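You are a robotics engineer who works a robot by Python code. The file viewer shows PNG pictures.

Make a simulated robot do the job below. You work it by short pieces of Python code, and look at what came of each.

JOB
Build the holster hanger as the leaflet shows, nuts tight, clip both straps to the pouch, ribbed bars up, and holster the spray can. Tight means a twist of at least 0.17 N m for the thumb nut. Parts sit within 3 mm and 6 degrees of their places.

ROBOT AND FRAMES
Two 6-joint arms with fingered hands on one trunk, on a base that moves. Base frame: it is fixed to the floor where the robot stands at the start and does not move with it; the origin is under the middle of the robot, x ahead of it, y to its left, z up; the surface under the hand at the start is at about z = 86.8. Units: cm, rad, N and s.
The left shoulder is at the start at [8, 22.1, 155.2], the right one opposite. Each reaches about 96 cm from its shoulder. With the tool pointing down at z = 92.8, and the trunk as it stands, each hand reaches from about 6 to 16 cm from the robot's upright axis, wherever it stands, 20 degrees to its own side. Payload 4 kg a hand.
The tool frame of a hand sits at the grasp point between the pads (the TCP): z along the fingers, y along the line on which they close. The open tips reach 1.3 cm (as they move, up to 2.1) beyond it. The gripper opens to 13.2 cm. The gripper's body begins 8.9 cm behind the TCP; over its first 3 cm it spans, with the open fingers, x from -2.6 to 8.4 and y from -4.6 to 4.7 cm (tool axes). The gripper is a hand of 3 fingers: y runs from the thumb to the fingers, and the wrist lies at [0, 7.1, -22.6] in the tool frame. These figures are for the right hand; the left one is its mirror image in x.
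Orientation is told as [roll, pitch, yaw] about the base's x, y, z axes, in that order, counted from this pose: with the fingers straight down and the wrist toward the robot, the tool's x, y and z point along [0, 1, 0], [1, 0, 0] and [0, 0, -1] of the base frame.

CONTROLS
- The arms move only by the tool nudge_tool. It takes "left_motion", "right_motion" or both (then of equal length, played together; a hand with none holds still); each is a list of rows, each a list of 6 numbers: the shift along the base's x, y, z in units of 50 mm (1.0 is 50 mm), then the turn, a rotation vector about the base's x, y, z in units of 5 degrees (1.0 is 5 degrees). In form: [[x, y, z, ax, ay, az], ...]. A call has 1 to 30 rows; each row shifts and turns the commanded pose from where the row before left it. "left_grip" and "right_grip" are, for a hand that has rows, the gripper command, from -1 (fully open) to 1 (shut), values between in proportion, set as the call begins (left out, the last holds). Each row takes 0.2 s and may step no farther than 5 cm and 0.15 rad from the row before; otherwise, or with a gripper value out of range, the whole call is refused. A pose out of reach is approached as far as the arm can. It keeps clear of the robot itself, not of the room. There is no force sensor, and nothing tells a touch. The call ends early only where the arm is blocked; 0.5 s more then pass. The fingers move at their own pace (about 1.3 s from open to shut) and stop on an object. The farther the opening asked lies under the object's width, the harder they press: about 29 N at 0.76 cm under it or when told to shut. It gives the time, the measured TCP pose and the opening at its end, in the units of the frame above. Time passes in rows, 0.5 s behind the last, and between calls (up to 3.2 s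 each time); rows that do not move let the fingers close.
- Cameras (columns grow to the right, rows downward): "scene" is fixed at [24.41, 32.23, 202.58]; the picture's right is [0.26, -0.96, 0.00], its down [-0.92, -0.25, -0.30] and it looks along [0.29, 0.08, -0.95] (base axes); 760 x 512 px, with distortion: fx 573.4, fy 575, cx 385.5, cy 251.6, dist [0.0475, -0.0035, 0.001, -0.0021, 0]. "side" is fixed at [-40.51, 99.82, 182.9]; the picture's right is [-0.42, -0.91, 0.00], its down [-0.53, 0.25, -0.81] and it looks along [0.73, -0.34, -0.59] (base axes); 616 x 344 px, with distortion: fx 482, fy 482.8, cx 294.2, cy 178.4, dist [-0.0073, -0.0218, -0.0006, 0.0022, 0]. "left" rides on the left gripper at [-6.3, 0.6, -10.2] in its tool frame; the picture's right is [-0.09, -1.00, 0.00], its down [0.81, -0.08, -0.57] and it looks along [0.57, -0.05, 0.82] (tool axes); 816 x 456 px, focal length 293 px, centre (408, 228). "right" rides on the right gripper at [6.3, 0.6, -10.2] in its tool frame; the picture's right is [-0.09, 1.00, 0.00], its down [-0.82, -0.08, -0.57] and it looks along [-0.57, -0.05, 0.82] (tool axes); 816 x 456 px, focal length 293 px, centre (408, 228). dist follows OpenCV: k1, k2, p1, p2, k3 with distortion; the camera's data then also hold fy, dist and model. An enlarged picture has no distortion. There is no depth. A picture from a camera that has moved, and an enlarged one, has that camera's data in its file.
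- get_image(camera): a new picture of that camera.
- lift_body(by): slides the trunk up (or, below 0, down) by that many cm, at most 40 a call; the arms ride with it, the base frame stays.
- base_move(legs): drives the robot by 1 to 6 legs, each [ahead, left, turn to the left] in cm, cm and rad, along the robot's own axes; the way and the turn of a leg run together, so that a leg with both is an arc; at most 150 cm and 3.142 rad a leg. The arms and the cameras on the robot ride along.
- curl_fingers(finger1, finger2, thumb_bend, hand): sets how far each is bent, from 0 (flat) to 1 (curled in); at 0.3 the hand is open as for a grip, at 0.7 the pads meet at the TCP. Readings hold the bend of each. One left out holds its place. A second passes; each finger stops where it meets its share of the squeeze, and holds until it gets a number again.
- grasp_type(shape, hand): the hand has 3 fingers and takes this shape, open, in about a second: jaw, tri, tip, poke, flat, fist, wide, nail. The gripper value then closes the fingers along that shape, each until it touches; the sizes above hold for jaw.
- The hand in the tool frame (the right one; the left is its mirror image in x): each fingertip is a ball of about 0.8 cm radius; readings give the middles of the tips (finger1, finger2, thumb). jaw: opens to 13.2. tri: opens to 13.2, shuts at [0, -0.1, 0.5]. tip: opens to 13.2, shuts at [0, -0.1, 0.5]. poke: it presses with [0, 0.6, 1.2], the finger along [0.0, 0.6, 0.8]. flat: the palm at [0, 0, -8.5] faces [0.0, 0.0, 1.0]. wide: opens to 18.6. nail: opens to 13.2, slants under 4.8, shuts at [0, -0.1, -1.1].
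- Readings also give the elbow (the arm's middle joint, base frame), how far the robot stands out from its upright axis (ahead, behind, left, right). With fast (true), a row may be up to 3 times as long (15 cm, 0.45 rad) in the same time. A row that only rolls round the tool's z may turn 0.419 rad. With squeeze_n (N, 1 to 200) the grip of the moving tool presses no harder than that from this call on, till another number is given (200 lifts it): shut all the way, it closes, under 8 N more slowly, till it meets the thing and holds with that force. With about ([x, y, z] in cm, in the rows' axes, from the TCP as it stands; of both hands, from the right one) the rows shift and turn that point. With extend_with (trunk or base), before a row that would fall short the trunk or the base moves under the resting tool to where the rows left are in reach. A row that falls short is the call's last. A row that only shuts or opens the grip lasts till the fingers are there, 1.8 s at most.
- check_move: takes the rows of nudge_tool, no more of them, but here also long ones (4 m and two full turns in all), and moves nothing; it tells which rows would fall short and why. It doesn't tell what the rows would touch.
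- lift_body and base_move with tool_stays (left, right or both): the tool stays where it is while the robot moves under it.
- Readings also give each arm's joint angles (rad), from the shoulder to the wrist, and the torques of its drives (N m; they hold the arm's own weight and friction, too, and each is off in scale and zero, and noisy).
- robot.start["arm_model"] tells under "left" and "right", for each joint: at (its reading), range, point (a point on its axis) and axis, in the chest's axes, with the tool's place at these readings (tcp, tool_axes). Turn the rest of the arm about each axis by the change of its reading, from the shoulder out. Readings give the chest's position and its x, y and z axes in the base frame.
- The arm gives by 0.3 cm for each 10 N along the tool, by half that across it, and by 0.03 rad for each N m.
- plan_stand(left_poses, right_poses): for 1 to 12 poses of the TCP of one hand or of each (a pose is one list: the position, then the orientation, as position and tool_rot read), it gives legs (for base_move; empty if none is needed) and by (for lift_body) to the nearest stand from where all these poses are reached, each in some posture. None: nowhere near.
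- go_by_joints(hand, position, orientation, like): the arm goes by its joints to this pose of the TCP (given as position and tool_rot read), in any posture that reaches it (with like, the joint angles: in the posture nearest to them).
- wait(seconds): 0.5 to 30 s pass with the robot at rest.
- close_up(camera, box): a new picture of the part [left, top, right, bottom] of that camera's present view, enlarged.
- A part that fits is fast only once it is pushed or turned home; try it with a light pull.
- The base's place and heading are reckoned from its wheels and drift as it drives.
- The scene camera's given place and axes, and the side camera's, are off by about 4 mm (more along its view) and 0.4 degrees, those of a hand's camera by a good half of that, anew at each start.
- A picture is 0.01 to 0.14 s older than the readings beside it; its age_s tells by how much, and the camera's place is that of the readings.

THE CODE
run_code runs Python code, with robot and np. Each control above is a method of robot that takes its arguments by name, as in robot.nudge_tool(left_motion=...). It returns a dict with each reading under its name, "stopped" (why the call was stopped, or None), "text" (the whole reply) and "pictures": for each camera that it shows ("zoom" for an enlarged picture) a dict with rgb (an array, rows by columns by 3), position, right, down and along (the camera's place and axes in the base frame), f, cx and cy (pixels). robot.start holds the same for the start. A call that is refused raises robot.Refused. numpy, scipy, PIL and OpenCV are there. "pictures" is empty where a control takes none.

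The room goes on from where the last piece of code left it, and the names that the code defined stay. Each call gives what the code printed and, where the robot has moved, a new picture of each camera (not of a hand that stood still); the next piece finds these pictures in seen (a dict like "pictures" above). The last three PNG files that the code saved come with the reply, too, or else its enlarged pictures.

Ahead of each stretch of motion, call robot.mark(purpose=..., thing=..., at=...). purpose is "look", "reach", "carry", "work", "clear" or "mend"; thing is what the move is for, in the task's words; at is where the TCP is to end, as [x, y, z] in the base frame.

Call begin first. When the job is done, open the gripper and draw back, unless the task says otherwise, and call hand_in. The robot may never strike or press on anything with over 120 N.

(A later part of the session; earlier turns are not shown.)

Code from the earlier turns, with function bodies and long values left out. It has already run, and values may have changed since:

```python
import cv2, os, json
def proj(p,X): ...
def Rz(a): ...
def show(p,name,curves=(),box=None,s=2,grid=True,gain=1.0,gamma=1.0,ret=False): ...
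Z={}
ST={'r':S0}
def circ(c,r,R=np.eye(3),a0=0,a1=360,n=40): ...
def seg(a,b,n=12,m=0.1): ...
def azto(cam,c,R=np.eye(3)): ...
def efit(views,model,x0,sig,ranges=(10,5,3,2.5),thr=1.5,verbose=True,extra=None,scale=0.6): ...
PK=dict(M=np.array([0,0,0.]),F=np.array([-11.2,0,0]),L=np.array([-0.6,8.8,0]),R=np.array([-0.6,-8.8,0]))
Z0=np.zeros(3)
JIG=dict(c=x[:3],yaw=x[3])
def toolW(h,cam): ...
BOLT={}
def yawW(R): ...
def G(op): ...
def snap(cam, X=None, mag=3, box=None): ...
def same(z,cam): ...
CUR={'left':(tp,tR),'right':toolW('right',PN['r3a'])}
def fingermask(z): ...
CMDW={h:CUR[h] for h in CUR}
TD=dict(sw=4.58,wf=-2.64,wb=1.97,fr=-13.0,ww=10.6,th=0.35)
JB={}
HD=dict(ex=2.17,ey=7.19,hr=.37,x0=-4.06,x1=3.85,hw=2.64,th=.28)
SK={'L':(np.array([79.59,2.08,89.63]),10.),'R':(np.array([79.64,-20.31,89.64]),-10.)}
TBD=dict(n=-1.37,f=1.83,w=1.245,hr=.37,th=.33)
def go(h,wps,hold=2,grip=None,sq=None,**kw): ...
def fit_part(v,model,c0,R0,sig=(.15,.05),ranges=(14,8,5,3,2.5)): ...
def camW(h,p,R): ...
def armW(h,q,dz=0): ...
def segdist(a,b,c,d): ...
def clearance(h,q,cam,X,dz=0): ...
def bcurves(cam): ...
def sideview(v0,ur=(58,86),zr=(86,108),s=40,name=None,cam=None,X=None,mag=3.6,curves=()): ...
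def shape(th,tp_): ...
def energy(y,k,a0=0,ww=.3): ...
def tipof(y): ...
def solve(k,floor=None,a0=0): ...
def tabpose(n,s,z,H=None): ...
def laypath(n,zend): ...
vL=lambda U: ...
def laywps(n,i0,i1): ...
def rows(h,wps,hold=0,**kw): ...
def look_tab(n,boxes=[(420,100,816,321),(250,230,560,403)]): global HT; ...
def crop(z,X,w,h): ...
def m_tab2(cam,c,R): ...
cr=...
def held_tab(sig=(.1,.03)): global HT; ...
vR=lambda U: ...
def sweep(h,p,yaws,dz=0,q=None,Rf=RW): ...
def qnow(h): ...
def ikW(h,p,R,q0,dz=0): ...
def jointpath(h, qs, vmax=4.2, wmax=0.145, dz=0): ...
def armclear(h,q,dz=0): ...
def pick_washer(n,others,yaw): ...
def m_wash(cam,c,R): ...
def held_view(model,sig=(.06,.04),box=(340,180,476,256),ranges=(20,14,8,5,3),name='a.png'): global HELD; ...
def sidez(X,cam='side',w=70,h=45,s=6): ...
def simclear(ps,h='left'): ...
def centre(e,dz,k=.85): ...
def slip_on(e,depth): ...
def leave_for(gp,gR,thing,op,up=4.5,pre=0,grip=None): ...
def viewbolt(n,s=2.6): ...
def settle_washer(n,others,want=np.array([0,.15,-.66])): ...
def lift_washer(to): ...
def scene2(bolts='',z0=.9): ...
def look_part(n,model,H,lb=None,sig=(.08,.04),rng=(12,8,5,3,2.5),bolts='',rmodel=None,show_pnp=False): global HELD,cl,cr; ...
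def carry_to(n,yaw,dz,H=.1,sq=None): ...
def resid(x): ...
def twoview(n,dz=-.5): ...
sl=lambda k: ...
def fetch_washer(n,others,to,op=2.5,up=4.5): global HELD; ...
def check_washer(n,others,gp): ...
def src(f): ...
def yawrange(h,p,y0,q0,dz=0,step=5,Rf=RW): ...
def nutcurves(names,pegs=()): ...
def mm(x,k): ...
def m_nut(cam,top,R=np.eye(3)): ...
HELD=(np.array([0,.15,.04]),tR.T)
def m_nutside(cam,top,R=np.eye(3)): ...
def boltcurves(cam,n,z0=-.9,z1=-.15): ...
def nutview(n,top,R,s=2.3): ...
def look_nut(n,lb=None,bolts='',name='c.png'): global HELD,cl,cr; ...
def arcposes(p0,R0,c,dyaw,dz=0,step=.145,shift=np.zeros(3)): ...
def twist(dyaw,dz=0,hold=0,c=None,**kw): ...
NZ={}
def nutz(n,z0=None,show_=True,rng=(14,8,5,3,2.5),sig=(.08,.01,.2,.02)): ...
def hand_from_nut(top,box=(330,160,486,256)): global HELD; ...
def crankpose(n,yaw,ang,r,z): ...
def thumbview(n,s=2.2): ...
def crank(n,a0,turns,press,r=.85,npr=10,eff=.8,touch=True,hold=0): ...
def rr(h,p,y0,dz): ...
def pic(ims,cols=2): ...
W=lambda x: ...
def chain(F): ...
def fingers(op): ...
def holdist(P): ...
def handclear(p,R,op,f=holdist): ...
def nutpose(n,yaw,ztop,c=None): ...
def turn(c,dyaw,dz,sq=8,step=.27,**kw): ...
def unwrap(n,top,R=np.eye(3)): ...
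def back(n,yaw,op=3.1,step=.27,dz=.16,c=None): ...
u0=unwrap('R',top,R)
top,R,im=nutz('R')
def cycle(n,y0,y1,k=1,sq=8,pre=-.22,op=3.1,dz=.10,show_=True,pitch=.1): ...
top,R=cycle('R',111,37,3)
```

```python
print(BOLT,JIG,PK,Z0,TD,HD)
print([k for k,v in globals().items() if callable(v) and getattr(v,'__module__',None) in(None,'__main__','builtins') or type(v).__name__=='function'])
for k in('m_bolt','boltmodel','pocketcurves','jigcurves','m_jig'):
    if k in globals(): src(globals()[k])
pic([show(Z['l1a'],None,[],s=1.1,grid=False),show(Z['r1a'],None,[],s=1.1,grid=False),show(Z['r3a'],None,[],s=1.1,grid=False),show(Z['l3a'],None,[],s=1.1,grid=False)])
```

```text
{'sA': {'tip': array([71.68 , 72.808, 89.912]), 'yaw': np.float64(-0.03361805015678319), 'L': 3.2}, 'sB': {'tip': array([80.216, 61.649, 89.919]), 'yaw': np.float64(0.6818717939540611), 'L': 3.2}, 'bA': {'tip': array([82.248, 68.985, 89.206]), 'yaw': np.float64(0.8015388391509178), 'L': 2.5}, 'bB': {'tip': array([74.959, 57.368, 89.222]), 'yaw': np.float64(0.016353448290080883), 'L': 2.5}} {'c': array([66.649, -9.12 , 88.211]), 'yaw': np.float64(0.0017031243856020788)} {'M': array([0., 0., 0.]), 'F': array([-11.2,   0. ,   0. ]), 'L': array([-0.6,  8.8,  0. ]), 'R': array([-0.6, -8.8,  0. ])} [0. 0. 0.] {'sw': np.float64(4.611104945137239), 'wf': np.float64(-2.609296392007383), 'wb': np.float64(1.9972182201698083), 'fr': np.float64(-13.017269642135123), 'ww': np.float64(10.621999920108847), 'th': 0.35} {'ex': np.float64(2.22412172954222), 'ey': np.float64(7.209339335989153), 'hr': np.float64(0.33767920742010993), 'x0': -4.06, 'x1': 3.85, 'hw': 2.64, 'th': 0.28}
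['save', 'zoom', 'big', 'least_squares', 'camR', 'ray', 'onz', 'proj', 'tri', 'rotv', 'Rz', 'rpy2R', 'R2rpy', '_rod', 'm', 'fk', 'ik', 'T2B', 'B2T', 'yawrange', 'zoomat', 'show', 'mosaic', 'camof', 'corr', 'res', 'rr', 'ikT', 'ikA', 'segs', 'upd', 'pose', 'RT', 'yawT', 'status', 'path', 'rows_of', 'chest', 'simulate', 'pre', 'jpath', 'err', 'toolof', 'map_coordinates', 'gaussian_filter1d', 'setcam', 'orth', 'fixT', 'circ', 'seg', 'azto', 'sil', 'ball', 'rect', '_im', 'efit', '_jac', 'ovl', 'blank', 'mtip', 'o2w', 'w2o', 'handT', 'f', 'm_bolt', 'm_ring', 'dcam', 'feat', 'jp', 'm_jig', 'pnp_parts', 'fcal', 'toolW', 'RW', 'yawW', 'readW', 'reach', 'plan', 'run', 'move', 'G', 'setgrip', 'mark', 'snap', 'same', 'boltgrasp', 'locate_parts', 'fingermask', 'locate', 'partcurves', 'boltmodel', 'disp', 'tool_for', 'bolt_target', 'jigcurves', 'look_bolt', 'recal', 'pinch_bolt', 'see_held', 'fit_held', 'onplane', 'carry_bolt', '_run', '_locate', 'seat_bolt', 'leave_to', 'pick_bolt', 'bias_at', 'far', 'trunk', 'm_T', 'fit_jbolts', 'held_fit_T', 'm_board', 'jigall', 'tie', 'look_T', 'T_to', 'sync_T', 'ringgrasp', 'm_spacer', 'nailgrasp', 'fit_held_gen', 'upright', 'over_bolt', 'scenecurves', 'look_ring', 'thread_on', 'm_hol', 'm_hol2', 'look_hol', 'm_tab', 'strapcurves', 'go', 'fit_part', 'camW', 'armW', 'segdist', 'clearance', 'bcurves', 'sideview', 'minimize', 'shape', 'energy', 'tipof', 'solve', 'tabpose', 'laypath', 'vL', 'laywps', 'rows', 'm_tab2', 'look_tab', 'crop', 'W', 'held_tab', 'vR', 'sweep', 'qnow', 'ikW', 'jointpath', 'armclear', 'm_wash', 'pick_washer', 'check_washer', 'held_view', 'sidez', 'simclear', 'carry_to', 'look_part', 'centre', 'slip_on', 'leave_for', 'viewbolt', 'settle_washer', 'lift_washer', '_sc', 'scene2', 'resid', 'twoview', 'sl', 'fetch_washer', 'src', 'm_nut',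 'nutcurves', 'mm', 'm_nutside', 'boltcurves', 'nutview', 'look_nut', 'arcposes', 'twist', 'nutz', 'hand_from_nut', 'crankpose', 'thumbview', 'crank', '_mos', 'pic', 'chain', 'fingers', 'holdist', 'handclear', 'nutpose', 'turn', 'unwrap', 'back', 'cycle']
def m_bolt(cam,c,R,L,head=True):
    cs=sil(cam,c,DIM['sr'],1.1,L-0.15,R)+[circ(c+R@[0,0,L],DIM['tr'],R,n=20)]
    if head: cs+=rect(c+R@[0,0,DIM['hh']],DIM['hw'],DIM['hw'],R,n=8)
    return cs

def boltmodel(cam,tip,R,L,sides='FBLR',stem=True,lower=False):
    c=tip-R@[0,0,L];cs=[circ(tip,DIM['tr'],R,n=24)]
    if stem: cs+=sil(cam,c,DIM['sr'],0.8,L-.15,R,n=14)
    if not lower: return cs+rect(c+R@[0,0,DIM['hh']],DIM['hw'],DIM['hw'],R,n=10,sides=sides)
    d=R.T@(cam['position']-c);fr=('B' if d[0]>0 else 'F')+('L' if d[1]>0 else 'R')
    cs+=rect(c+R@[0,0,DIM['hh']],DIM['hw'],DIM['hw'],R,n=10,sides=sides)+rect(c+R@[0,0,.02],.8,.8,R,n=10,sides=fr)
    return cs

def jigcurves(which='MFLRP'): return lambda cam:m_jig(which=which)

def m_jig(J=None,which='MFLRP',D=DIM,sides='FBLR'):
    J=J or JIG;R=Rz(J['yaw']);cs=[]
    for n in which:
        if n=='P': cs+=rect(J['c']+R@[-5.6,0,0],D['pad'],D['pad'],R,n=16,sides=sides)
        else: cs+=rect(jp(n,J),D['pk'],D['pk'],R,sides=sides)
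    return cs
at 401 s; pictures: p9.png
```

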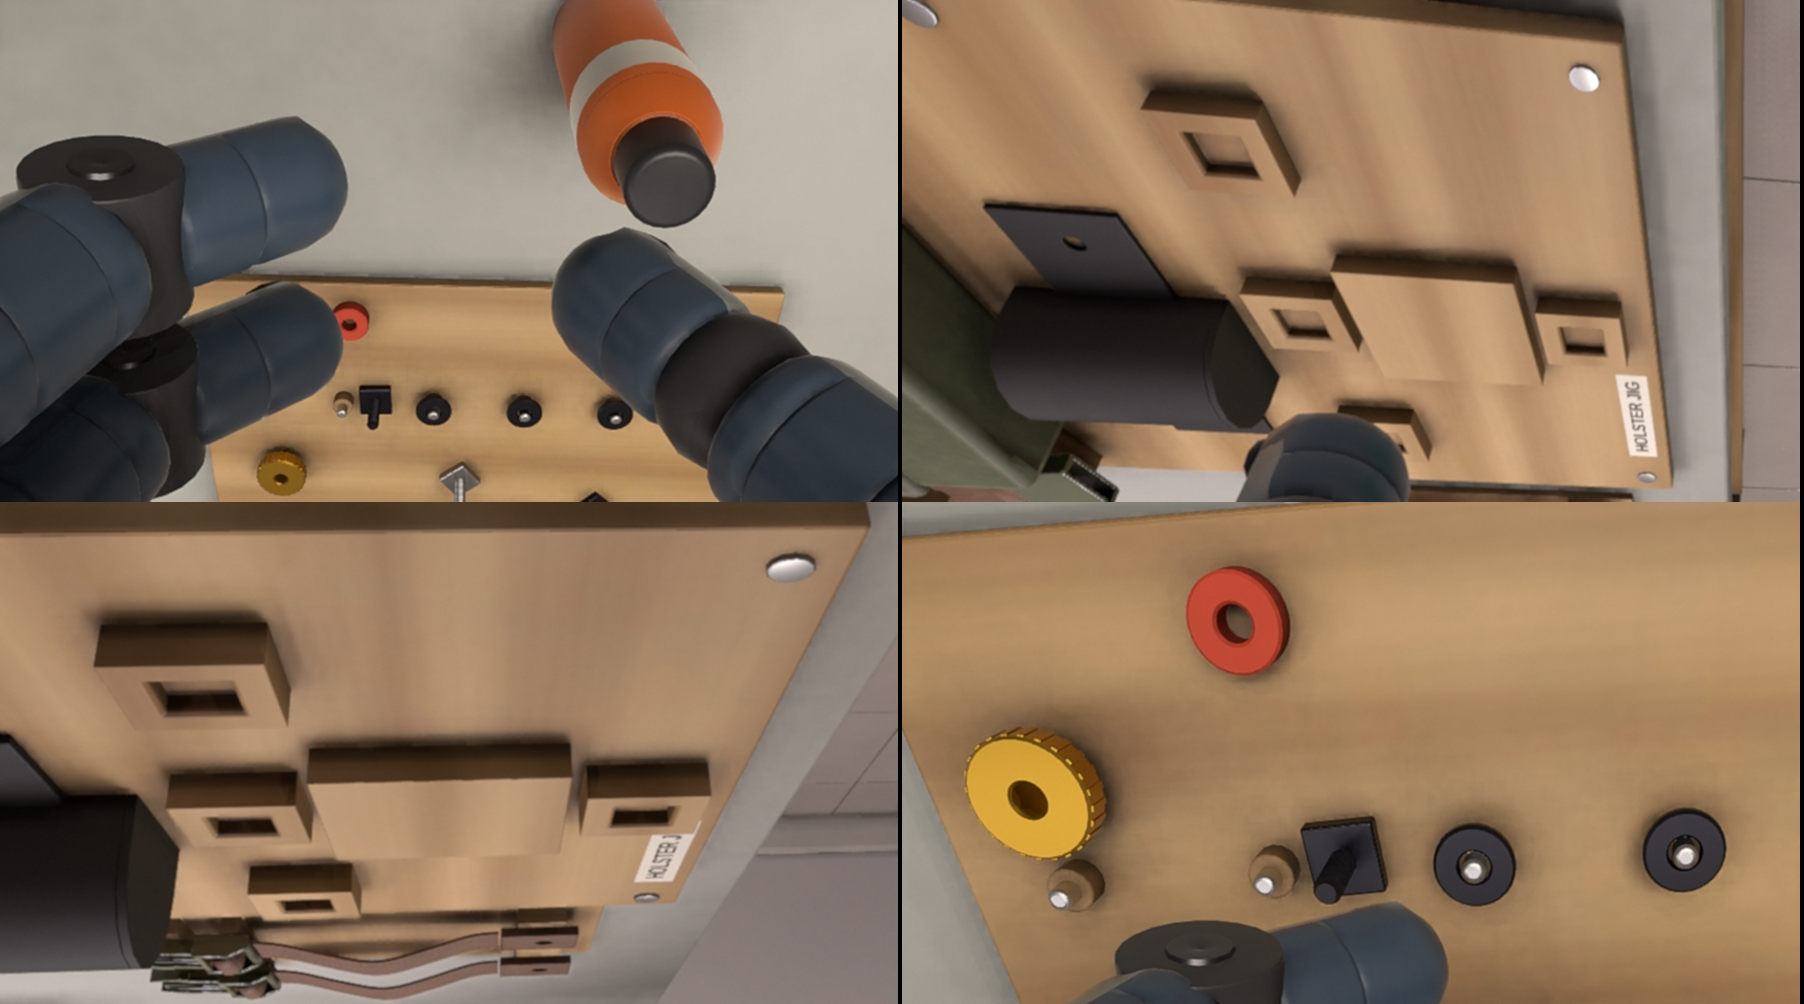

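```python
def cycle(n,y0,y1,k=1,sq=8,pre=-.2,op=3.0,dz=.05,show_=True,pitch=.1,chk=False,ts=.27,bs=.33):
    us=[];z0=NZ[n]
    for i in range(k):
        c=np.r_[JB[n][:2],NZ[n]];tp,tR=CUR['left'];t0=ST['r']['time_s']
        r=turn(c,y1-yawW(tR),pre,sq=sq,step=ts,quiet=True);tq=np.array(r['left_joint torques']);F=np.array(r['left_fingertips']);o=r['left_opening'];t1=r['time_s']
        assert not r['stopped'],r['stopped']
        NZ[n]-=pitch*(y0-y1)/360
        if chk: us.append(unwrap(n,*nutz(n)[:2]))
        tp,tR=CUR['left'];gp,gR=nutpose(n,y0,NZ[n]+dz);dy=y0-yawW(tR);t2=tp+[0,0,.08];e=gp-arcposes(t2,tR,c,dy)[-1][0]
        r=rows('left',[(t2,tR)]+arcposes(t2,tR,c,dy,0,bs,shift=e),grip={'left':G(op)},quiet=True)
        assert not r['stopped'],r['stopped']
        print('stroke: open %.2f'%o,'tq',tq[[0,1,3,4,5,6]],'tips y',F[:,1],'t %.1f %.1f'%(t1-t0,r['time_s']-t1))
        if chk: us.append(unwrap(n,*nutz(n)[:2]))
    top,R,im=nutz(n);a=hand_from_nut(top);print('sank %.3f, expected %.3f'%(z0-top[2],k*.1*(y0-y1)/360))
    if show_: pic([im,a]+([np.vstack(us)] if us else []))
    return top,R
top,R=cycle('R',111,37,2,chk=True)
```

```text
fit ['117/204 med 0.77']
nut R top [ 66.068 -17.961  90.997] bottom-tip -0.611 tilt [ 1.3 -0.1]
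stroke: open 1.77 tq [-0.78 16.91  6.55  0.62 -0.11 -0.1 ] tips y [ 1.51  1.51 -1.63] t 2.4 2.4
fit ['131/204 med 0.50']
nut R top [ 66.112 -17.961  90.988] bottom-tip -0.620 tilt [ 1.5 -0.6]
fit ['111/204 med 0.72']
nut R top [ 66.132 -17.961  90.991] bottom-tip -0.618 tilt [0.6 0.8]
stroke: open 1.63 tq [ 0.17 16.51  6.22  0.14 -0.1  -0.09] tips y [ 1.66  1.61 -1.61] t 2.1 2.4
fit ['126/204 med 0.54']
nut R top [ 66.098 -17.963  90.973] bottom-tip -0.636 tilt [ 1.5 -0.9]
fit ['123/204 med 0.55']
nut R top [ 66.098 -17.963  90.972] bottom-tip -0.636 tilt [ 1.5 -0.9]
fit ['106/140 med 0.32']
part at [ 66.097 -17.955  91.1  ] rot [ 0.5 -1.4 -0. ] moved [ 0.039 -0.016  0.08 ]
nut in tool [-0.028  0.119  0.067] tool [ 66.115 -18.084  91.04 ] vs CUR [-0.039  0.016 -0.08 ] vs cmd [ 0.075  0.375 -0.004]
sank 0.035, expected 0.041
at 411 s; pictures: scene, left, side, p10.png
```

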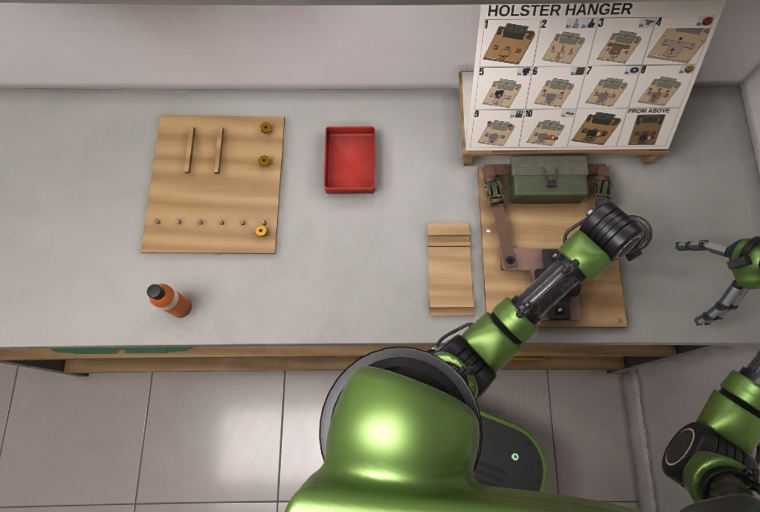

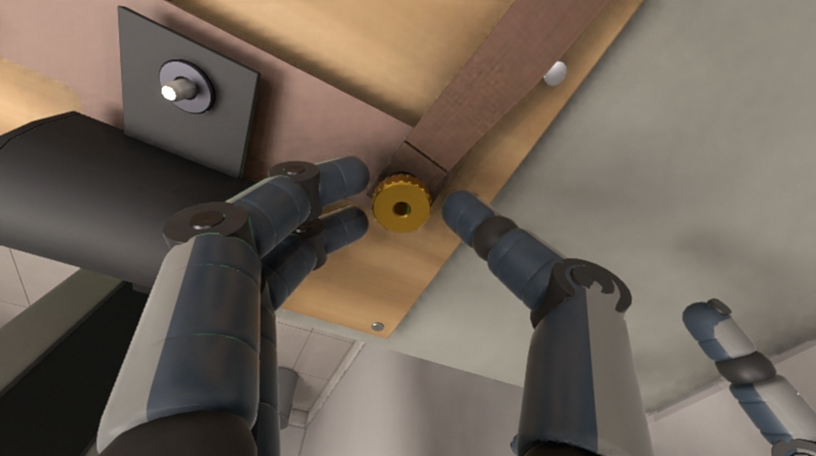

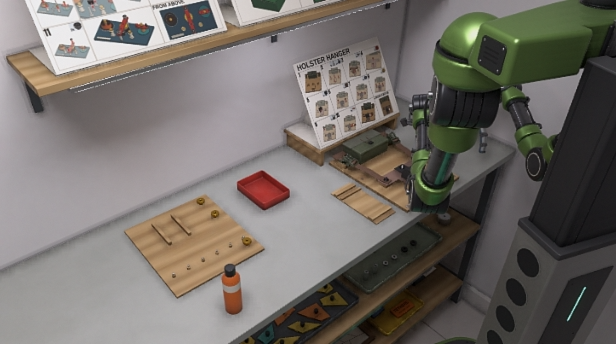

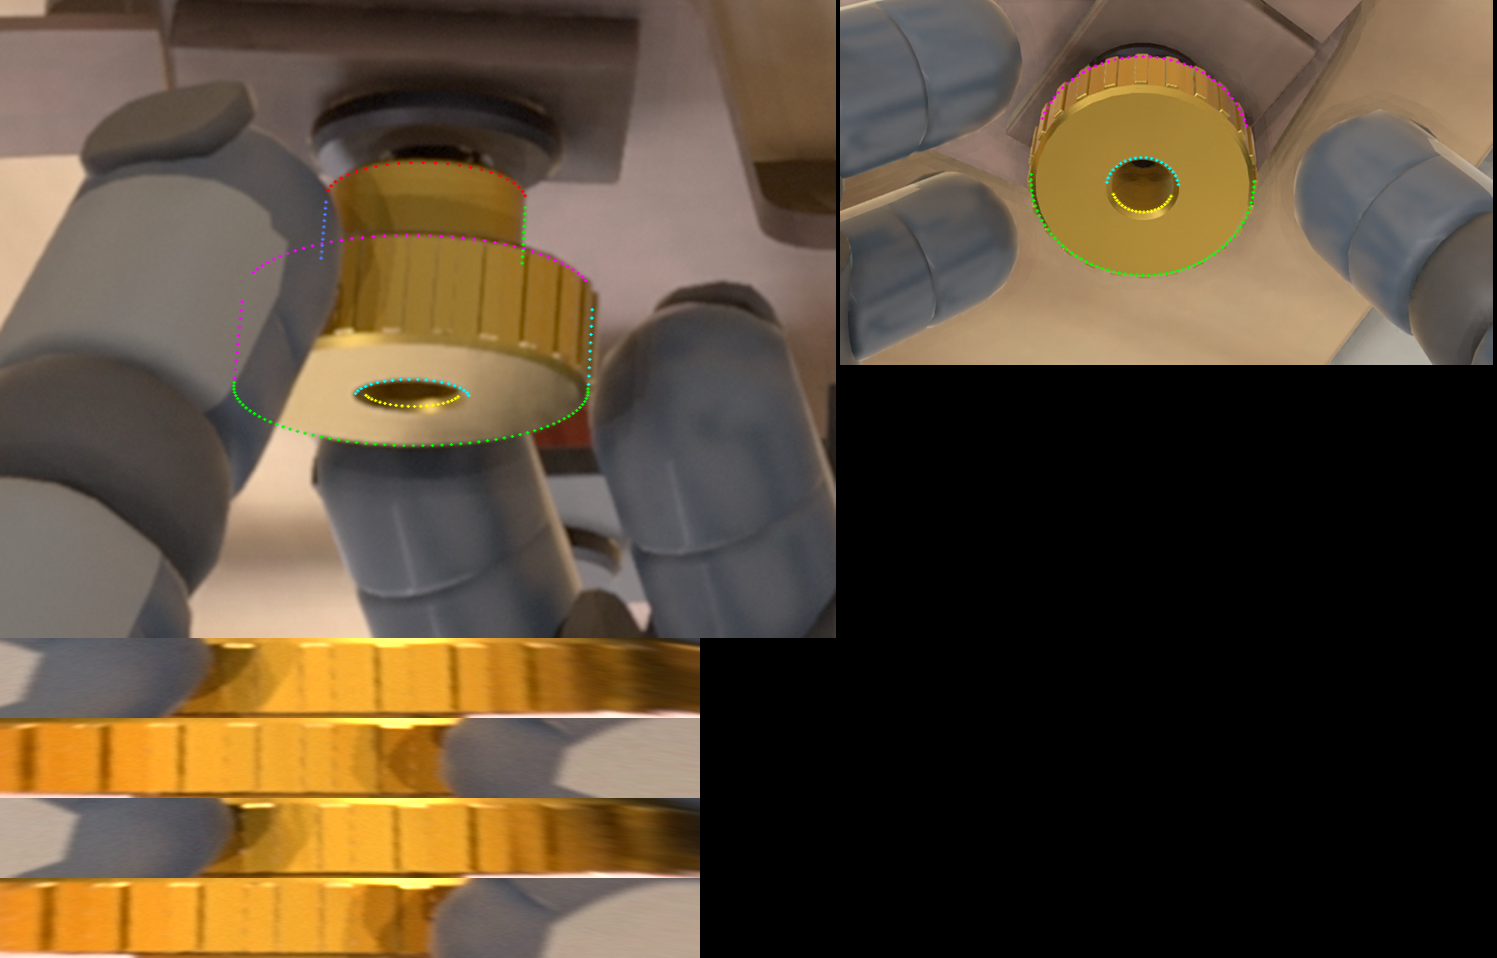

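```python
import io,contextlib
def quiet(f,*a,**k):
    with contextlib.redirect_stdout(io.StringIO()): return f(*a,**k)
def knurl_phase(z,top,R=np.eye(3)):
    # angle of the ridges (mod 15 deg) from their glints on the upper rim in the left picture
    a=azto(z,top);A=np.radians(np.arange(a-50,a+50,.25));v=0
    for dz in(-.2,-.3,-.4,-.5):
        P=top+np.c_[1.22*np.cos(A),1.22*np.sin(A),A*0+dz]@R.T;uv=proj(z,P).astype(np.float32)
        v=v+cv2.remap(z['rgb'].astype(np.float32).mean(2),uv[None,:,0],uv[None,:,1],cv2.INTER_CUBIC)[0]
    return A,v
def rundown(n,y0,y1,k,stop=-.93,sq=8,pre=-.15,op=3.0,dz=.08,zf=None):
    for i in range(k):
        z0=NZ[n];c=np.r_[JB[n][:2],NZ[n]];tp,tR=CUR['left']
        r=turn(c,y1-yawW(tR),pre,sq=sq,quiet=True);tq=np.array(r['left_joint torques']);o=r['left_opening']
        assert not r['stopped'],r['stopped']
        NZ[n]-=.095*(y0-y1)/360
        tp,tR=CUR['left'];gp,gR=nutpose(n,y0,NZ[n]+dz);dy=y0-yawW(tR);t2=tp+[0,0,.08];e=gp-arcposes(t2,tR,c,dy)[-1][0]
        r=rows('left',[(t2,tR)]+arcposes(t2,tR,c,dy,0,.33,shift=e),grip={'left':G(op)},quiet=True)
        assert not r['stopped'],r['stopped']
        top,R,im=quiet(zf or nutz,n);old=CUR['left'];a=quiet(hand_from_nut,top)
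        CUR['left']=((old[0]+CUR['left'][0])/2,CUR['left'][1])
        print('open %.2f'%o,'tq',tq[[0,1,3,4,5,6]],'depth %.3f sank %.3f'%(top[2]-1.5-JB[n][2],z0-top[2]),'u %.2f'%top[0],'in tool',HELD[0].round(2),'t',r['time_s'])
        if top[2]-1.5-JB[n][2]<stop or np.linalg.norm(HELD[0]-[0,.15,.16])>.4: break
    pic([im,a]);return top,R
top,R=rundown('R',111,37,8)
```

```text
open 1.59 tq [ 0.1  17.46  6.86  0.1  -0.19 -0.08] depth -0.664 sank 0.028 u 66.11 in tool [0.   0.26 0.31] t 415.4
open 1.68 tq [-0.26 17.19  6.87  0.1  -0.15 -0.1 ] depth -0.674 sank 0.010 u 66.09 in tool [0.07 0.17 0.18] t 419.9
open 1.59 tq [ 0.01 17.54  6.84 -0.02  0.08 -0.11] depth -0.702 sank 0.028 u 66.12 in tool [-0.02  0.23  0.09] t 424.5
open 1.51 tq [-0.37 17.05  6.71  0.24 -0.28 -0.03] depth -0.717 sank 0.015 u 66.09 in tool [-0.01  0.12  0.19] t 429.1
open 1.60 tq [-0.38 17.37  7.84  0.17 -0.19 -0.09] depth -0.738 sank 0.021 u 66.09 in tool [0.09 0.09 0.23] t 433.8
open 1.73 tq [-0.27 16.79  6.63  0.34 -0.18 -0.04] depth -0.751 sank 0.012 u 66.09 in tool [0.03 0.24 0.04] t 438.6
open 1.69 tq [-0.82 17.45  6.82  0.45 -0.18  0.  ] depth -0.784 sank 0.033 u 66.11 in tool [-0.02  0.15  0.18] t 443.6
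open 1.57 tq [-0.73 17.07  6.65  0.29 -0.11 -0.05] depth -0.798 sank 0.014 u 66.10 in tool [-0.01  0.12  0.08] t 448.2
at 448 s; pictures: scene, side, p11.png
```

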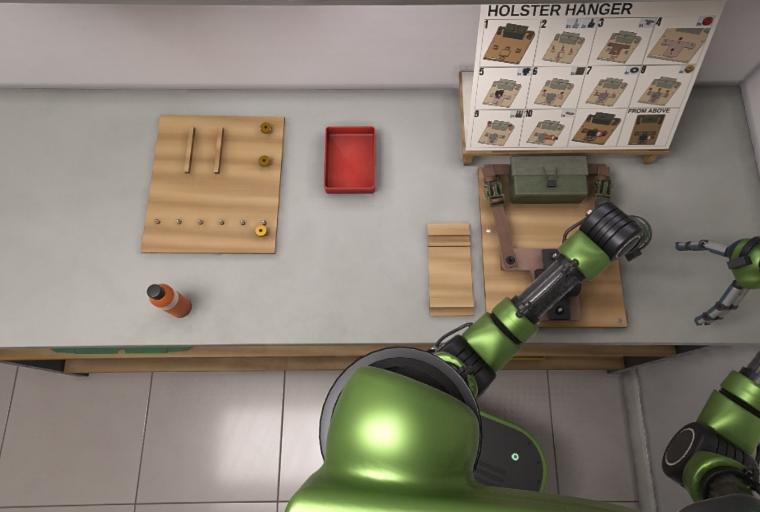

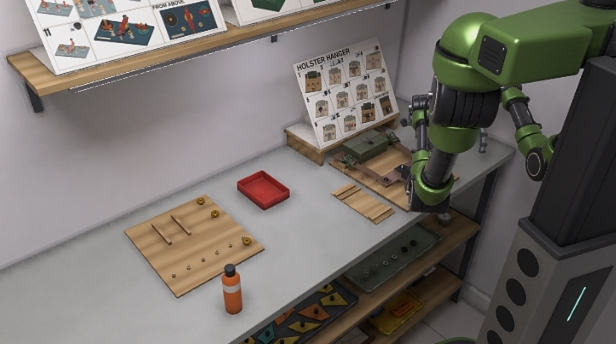

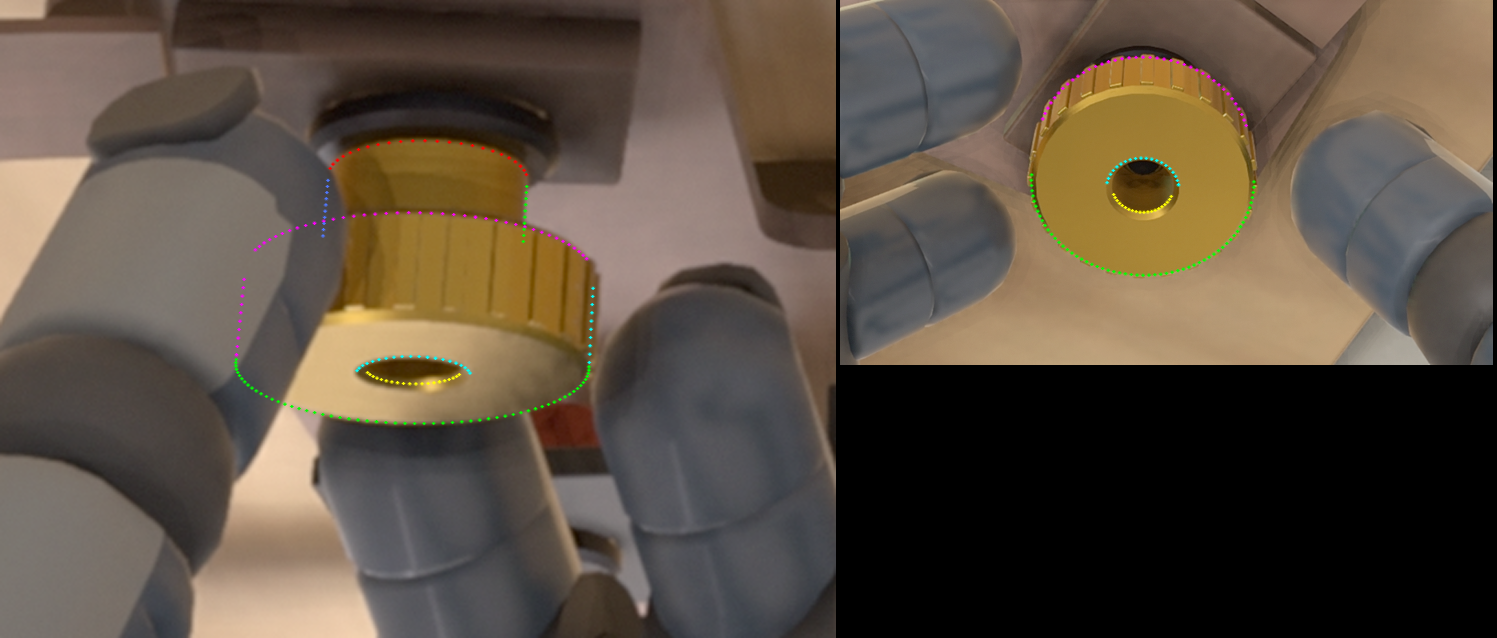

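```python
def tabyaw(n,ret=False):
    tp,tR=CUR['left'];z=snap('left',JB[n]+[1.2,0,-1.2],4.5)
    cam=dict(z);p0,R0=toolW('left',z);cam['position']=z['position']+tp-p0;cam['mask']=fingermask(z)
    a0=np.radians(SK[n][1])
    def m(x,k):
        R=Rz(a0+x[2]);c=np.r_[JB[n][:2]+x[:2],88.9];P=lambda a,b,h=0:c+R@[a,b,h];w=TBD['w']
        return cam,[seg(P(TBD['f'],-w),P(TBD['f'],w),20,.08),seg(P(.8,w),P(TBD['f'],w),12,.05),seg(P(.8,-w),P(TBD['f'],-w),12,.05),seg(P(2.2,w+.02,-.15),P(4,w+.02,-.15),12),seg(P(2.2,-w-.02,-.15),P(4,-w-.02,-.15),12)]
    x,s=efit([cam],m,np.zeros(3),[.1,.1,.05],ranges=(20,14,8,5,3),verbose=False)
    print('tab',n,'yaw %.1f'%np.degrees(a0+x[2]),'shift',x[:2].round(2))
    return show(cam,None,m(x,0)[1],s=1,gamma=.6,grid=False)
t0=tabyaw('R')
top,R=rundown('R',111,37,4,stop=-.885)
pic([t0,tabyaw('R')])
```

```text
tab R yaw -10.2 shift [ 0.04 -0.07]
open 1.65 tq [-0.92 18.55  7.86  0.48 -0.05 -0.1 ] depth -0.818 sank 0.020 u 66.10 in tool [-0.05  0.11  0.15] t 452.8
open 1.83 tq [ 1.15 18.9   7.7   0.09 -0.16 -0.09] depth -0.840 sank 0.022 u 66.09 in tool [0.07 0.24 0.14] t 457.2
open 1.63 tq [-1.54 14.8   6.69  0.61 -1.01  0.31] depth -0.849 sank 0.009 u 66.09 in tool [0.06 0.   0.14] t 462.2
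open 1.71 tq [-1.44 18.06  7.11  0.82  0.05 -0.12] depth -0.867 sank 0.018 u 66.10 in tool [0.04 0.26 0.24] t 466.8
tab R yaw -11.3 shift [0.03 0.04]
at 467 s; pictures: scene, side, p12.png, p13.png
```

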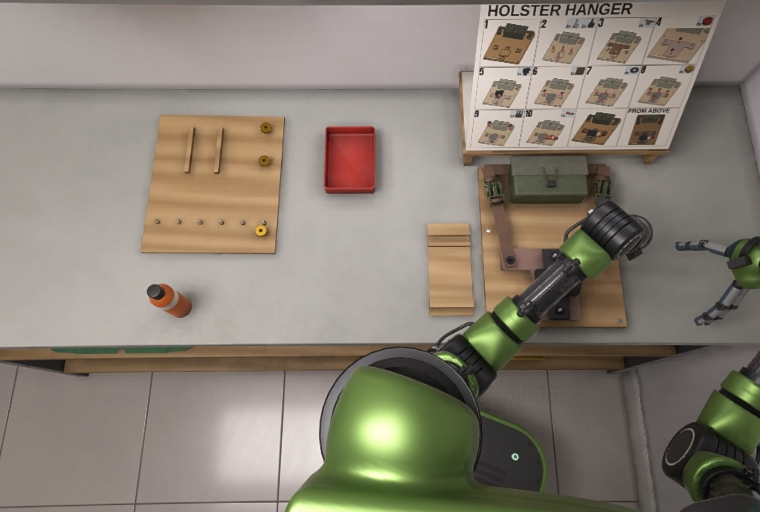

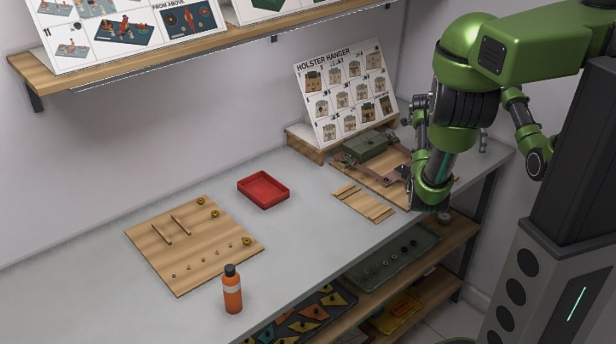

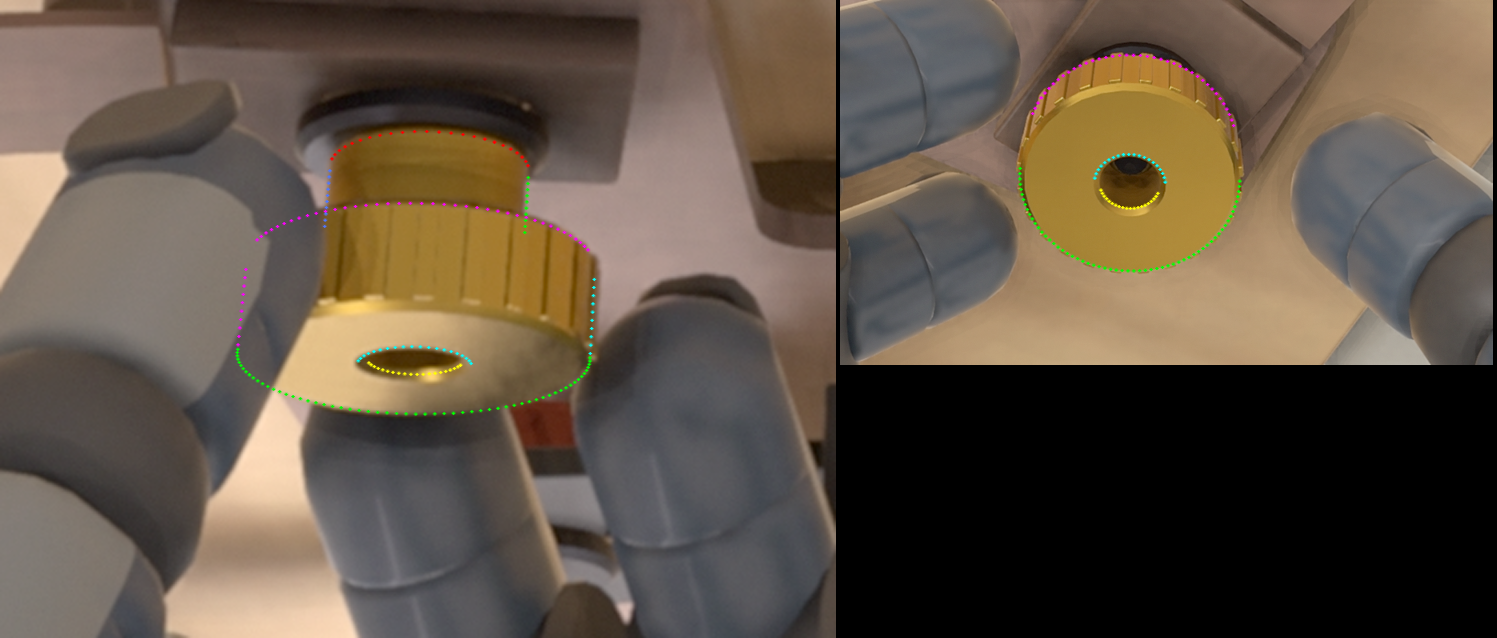

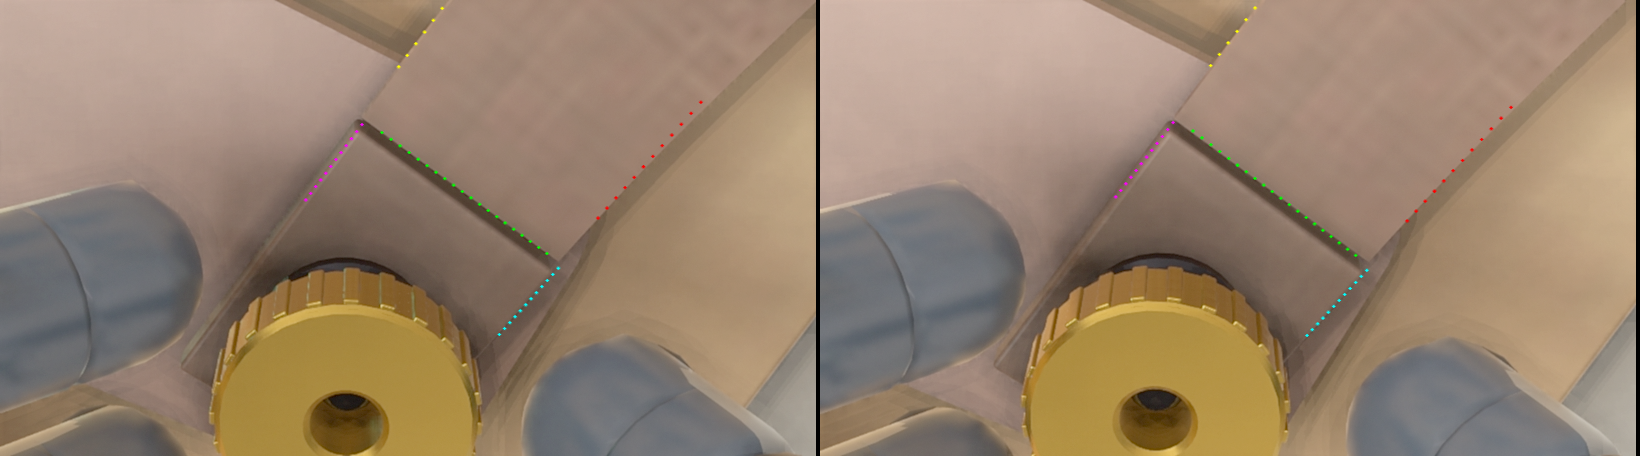

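```python
def nutcam(box=(330,160,486,256)):
    z=snap('left',box=list(box));z['mask']=fingermask(z);tp,tR=toolW('left',z)
    c,R,m,x=quiet(fit_part,[z],m_nut,tp+tR@HELD[0],np.eye(3),sig=(.2,.015),ranges=(24,14,8,5,3,2.5))
    return z,c,R,tp,tR
def phase(show_=False):
    z,c,R,tp,tR=nutcam();a=azto(z,c);A=np.arange(a-45,a+45,.25)
    Ar,Zz=np.meshgrid(np.radians(A),np.arange(.1,-.8,-.01))
    P=c+np.stack([1.235*np.cos(Ar),1.235*np.sin(Ar),Zz],-1).reshape(-1,3)@R.T;uv=proj(z,P).reshape(Ar.shape+(2,)).astype(np.float32)
    im=cv2.remap(z['rgb'],uv[...,0],uv[...,1],cv2.INTER_CUBIC);g=im.astype(float).mean(2)
    ok=cv2.remap(z['mask'].astype(np.float32),uv[...,0],uv[...,1],cv2.INTER_NEAREST).mean(0)
    v=g[14:24].max(0)/np.maximum(g[30:60].mean(0),1);good=(im[20:60,:,0].astype(float).mean(0)>im[20:60,:,2].mean(0)*1.3)
    v=(v-np.median(v[good]))*good;f=(np.clip(v,0,None)**2*np.exp(1j*np.radians(A)*24)).sum();ph=np.degrees(np.angle(f))/24%15
    q=abs(f)/(np.clip(v,0,None)**2).sum()
    # depth of the bolt tip inside the hole
    im=cv2.resize(im,None,fx=2,fy=2).copy()
    for k in np.arange(ph-720,720,15):
        if A[0]<k<A[-1]: cv2.line(im,(int((k-A[0])*8),0),(int((k-A[0])*8),14),(0,255,0),1)
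    return ph,q,yawW(tR),im
ph,q,y,im=phase();print(ph,q,y);pic([im])
```

```text
4.3255566824150025 0.6365647222259683 111.10238018583928
at 467 s; pictures: p14.png
```

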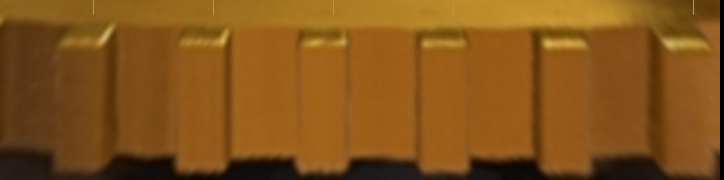

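```python
def stroke(n,y0,y1,sq=8,pre=-.1,op=3.0,dz=.1,sink=True,goback=True,step=.27,gain=.25,zf=None):
    z0=NZ[n];c=np.r_[JB[n][:2],NZ[n]];tp,tR=CUR['left'];p0,q0,ya,i0=phase()
    r=turn(c,y1-yawW(tR),pre,sq=sq,step=step,quiet=True);tq=np.array(r['left_joint torques']);o=r['left_opening']
    assert not r['stopped'],r['stopped']
    p1,q1,yb,i1=phase();lag=((p1-p0)-(yb-ya)+7.5)%15-7.5
    s='open %.2f tq %s hand %.1f ph %.1f>%.1f lag %.1f (q %.1f %.1f)'%(o,tq[[0,1,3,4,5,6]],yb-ya,p0,p1,lag,q0,q1);ims=[i0,i1]
    if goback:
        if sink: NZ[n]-=.095*(y0-y1)/360
        tp,tR=CUR['left'];gp,gR=nutpose(n,y0,NZ[n]+dz);dy=y0-yawW(tR);t2=tp+[0,0,.05];e=gp-arcposes(t2,tR,c,dy)[-1][0]
        r=rows('left',[(t2,tR)]+arcposes(t2,tR,c,dy,0,.33,shift=e),grip={'left':G(op)},quiet=True)
        assert not r['stopped'],r['stopped']
        top,R,im=quiet(zf or nutz,n);old=CUR['left'];a=quiet(hand_from_nut,top)
        CUR['left']=(old[0]*(1-gain)+CUR['left'][0]*gain,CUR['left'][1]);p2,q2,_,i2=phase();ims=[im,a,np.vstack(ims+[i2])]
        s+=' > %.1f | depth %.3f sank %.3f in tool %s t %s'%(p2,top[2]-1.5-JB[n][2],z0-top[2],HELD[0].round(2),r['time_s'])
    print(s);return ims
tp,tR=CUR['left'];print(tp-CMDW['left'][0])
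CUR['left']=(CMDW['left'][0]+(tp-CMDW['left'][0])+0,tR)
for i in range(2):
    ims=stroke('R',111,40.5);t=tabyaw('R')
pic(ims+[t])
```

```text
[0.216 0.321 0.03 ]
open 1.82 tq [-0.91 16.12  7.18  0.34 -0.21 -0.13] hand -70.8 ph 4.3>5.1 lag -3.4 (q 0.6 0.8) > 6.9 | depth -0.872 sank 0.005 in tool [-0.05  0.08  0.08] t 471.6
tab R yaw -10.6 shift [ 0.08 -0.11]
open 1.59 tq [-0.77 17.67  7.08  0.48 -0.03 -0.26] hand -70.4 ph 6.8>0.3 lag 3.9 (q 0.6 0.7) > 3.2 | depth -0.885 sank 0.013 in tool [-0.05  0.13  0.1 ] t 476.6
tab R yaw -10.7 shift [ 0.08 -0.08]
at 477 s; pictures: scene, side, p15.png
```

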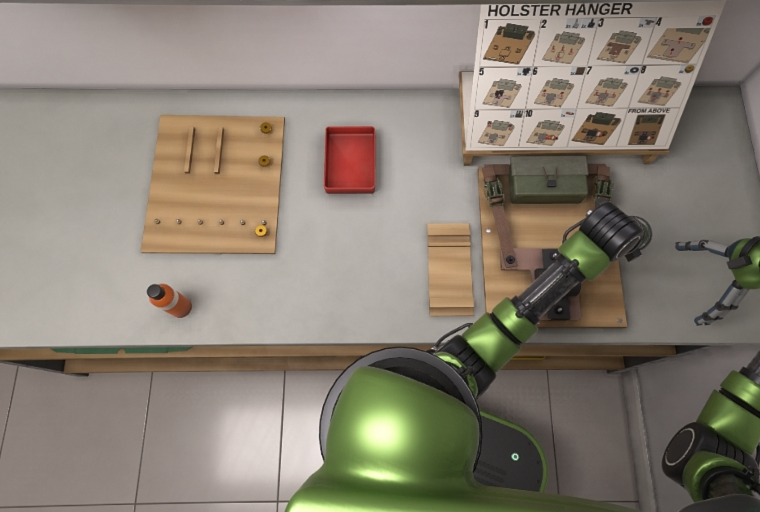

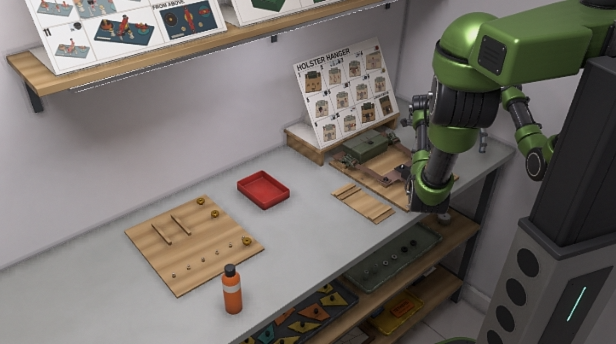

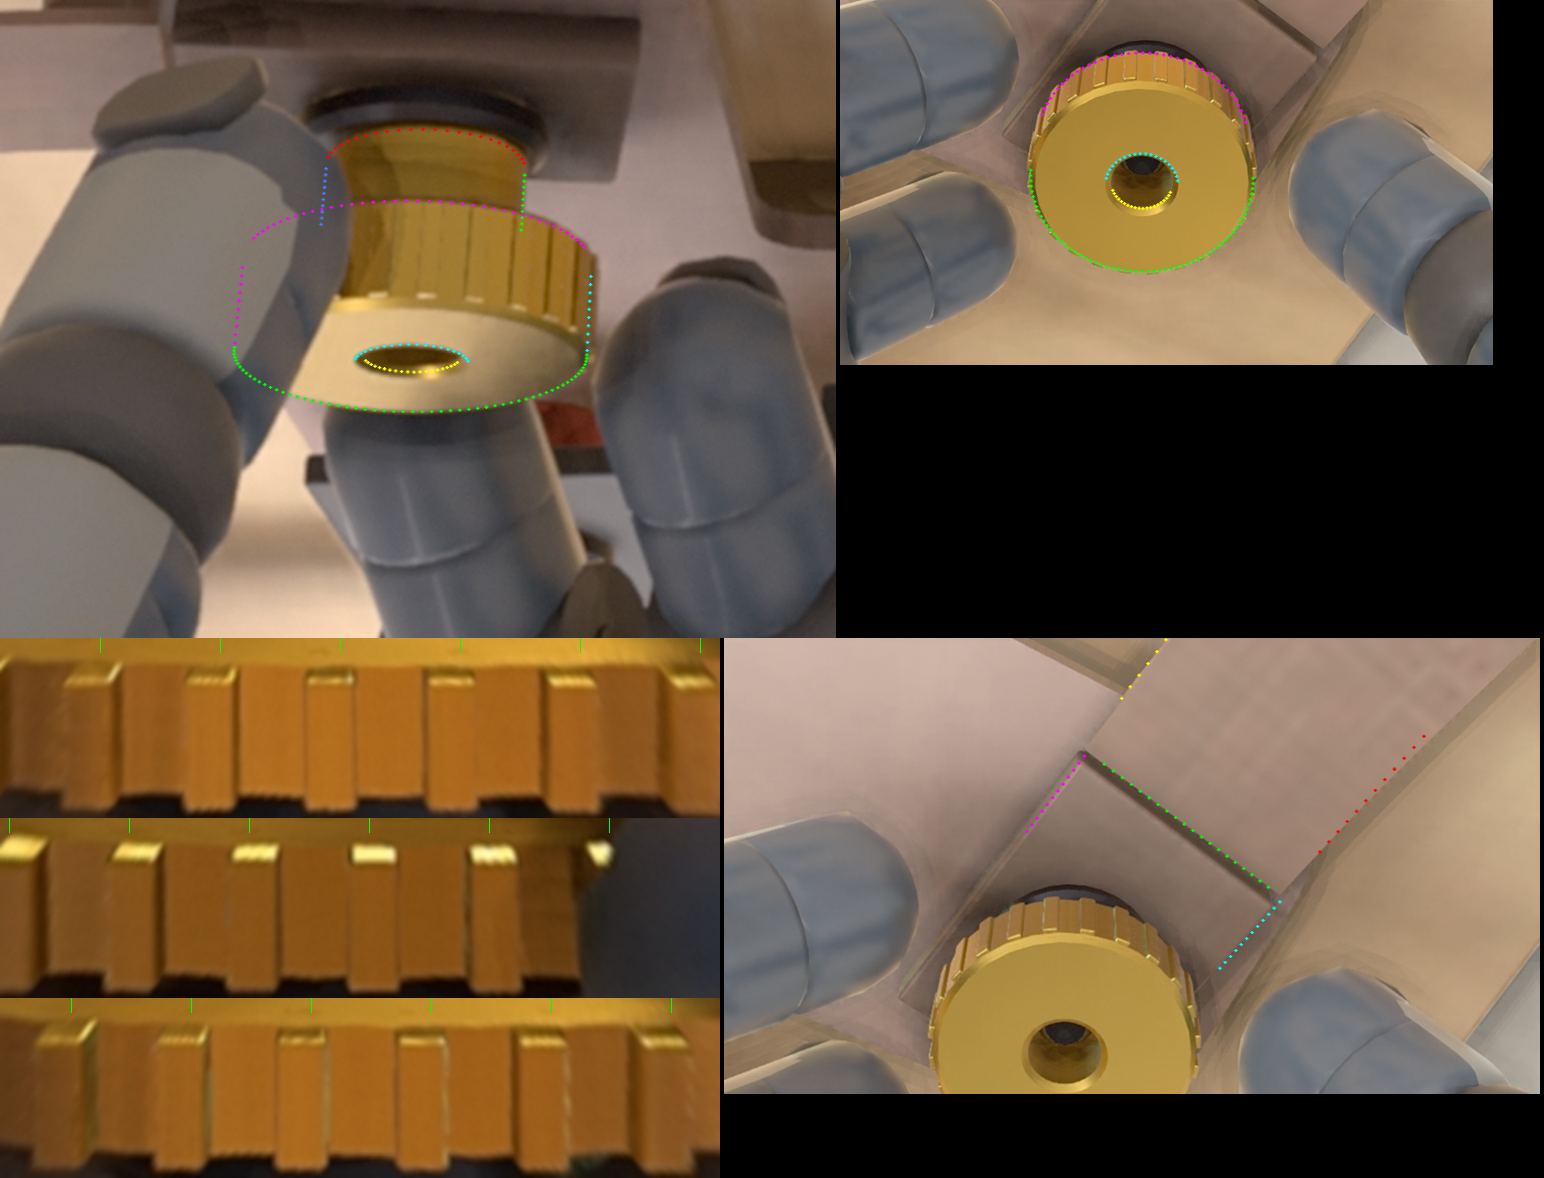

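```python
def tipdepth(D0=.62):
    z,c,R,tp,tR=nutcam((360,178,448,230));z=dict(z);z.pop('mask');a=azto(z,c)
    m=lambda x,k:(z,[circ(c+R@[x[0],x[1],0],.392,R,a0=a-80,a1=a+80,n=30),circ(c+R@[x[0],x[1],-.05],.336,R,a0=a+100,a1=a+260,n=30),circ(c+R@[x[0],x[1],-D0-x[2]],.197,R,a0=a+125,a1=a+235,n=30)])
    x,s=efit([z],m,np.zeros(3),[.03,.03,.1],ranges=(8,5,3,2.5),verbose=False)
    return D0+x[2],show(z,None,m(x,0)[1],s=1.5,box=crop(z,c,110,100),gamma=.6,grid=False)
D,a=tipdepth();print('tip depth',D)
ims=stroke('R',111,40.5,sink=False);D2,b=tipdepth(D-.01);print('tip depth',D2);t=tabyaw('R')
pic([a,b,ims[2],t])
```

```text
tip depth 0.5205535363907251
open 1.63 tq [ 0.01 19.15  7.94  0.1   0.1  -0.28] hand -70.6 ph 3.2>12.8 lag 5.2 (q 0.6 0.8) > 0.1 | depth -0.881 sank -0.004 in tool [-0.    0.08  0.12] t 481.4
tip depth 0.5236887549979342
tab R yaw -10.8 shift [ 0.05 -0.12]
at 481 s; pictures: scene, side, p16.png
```

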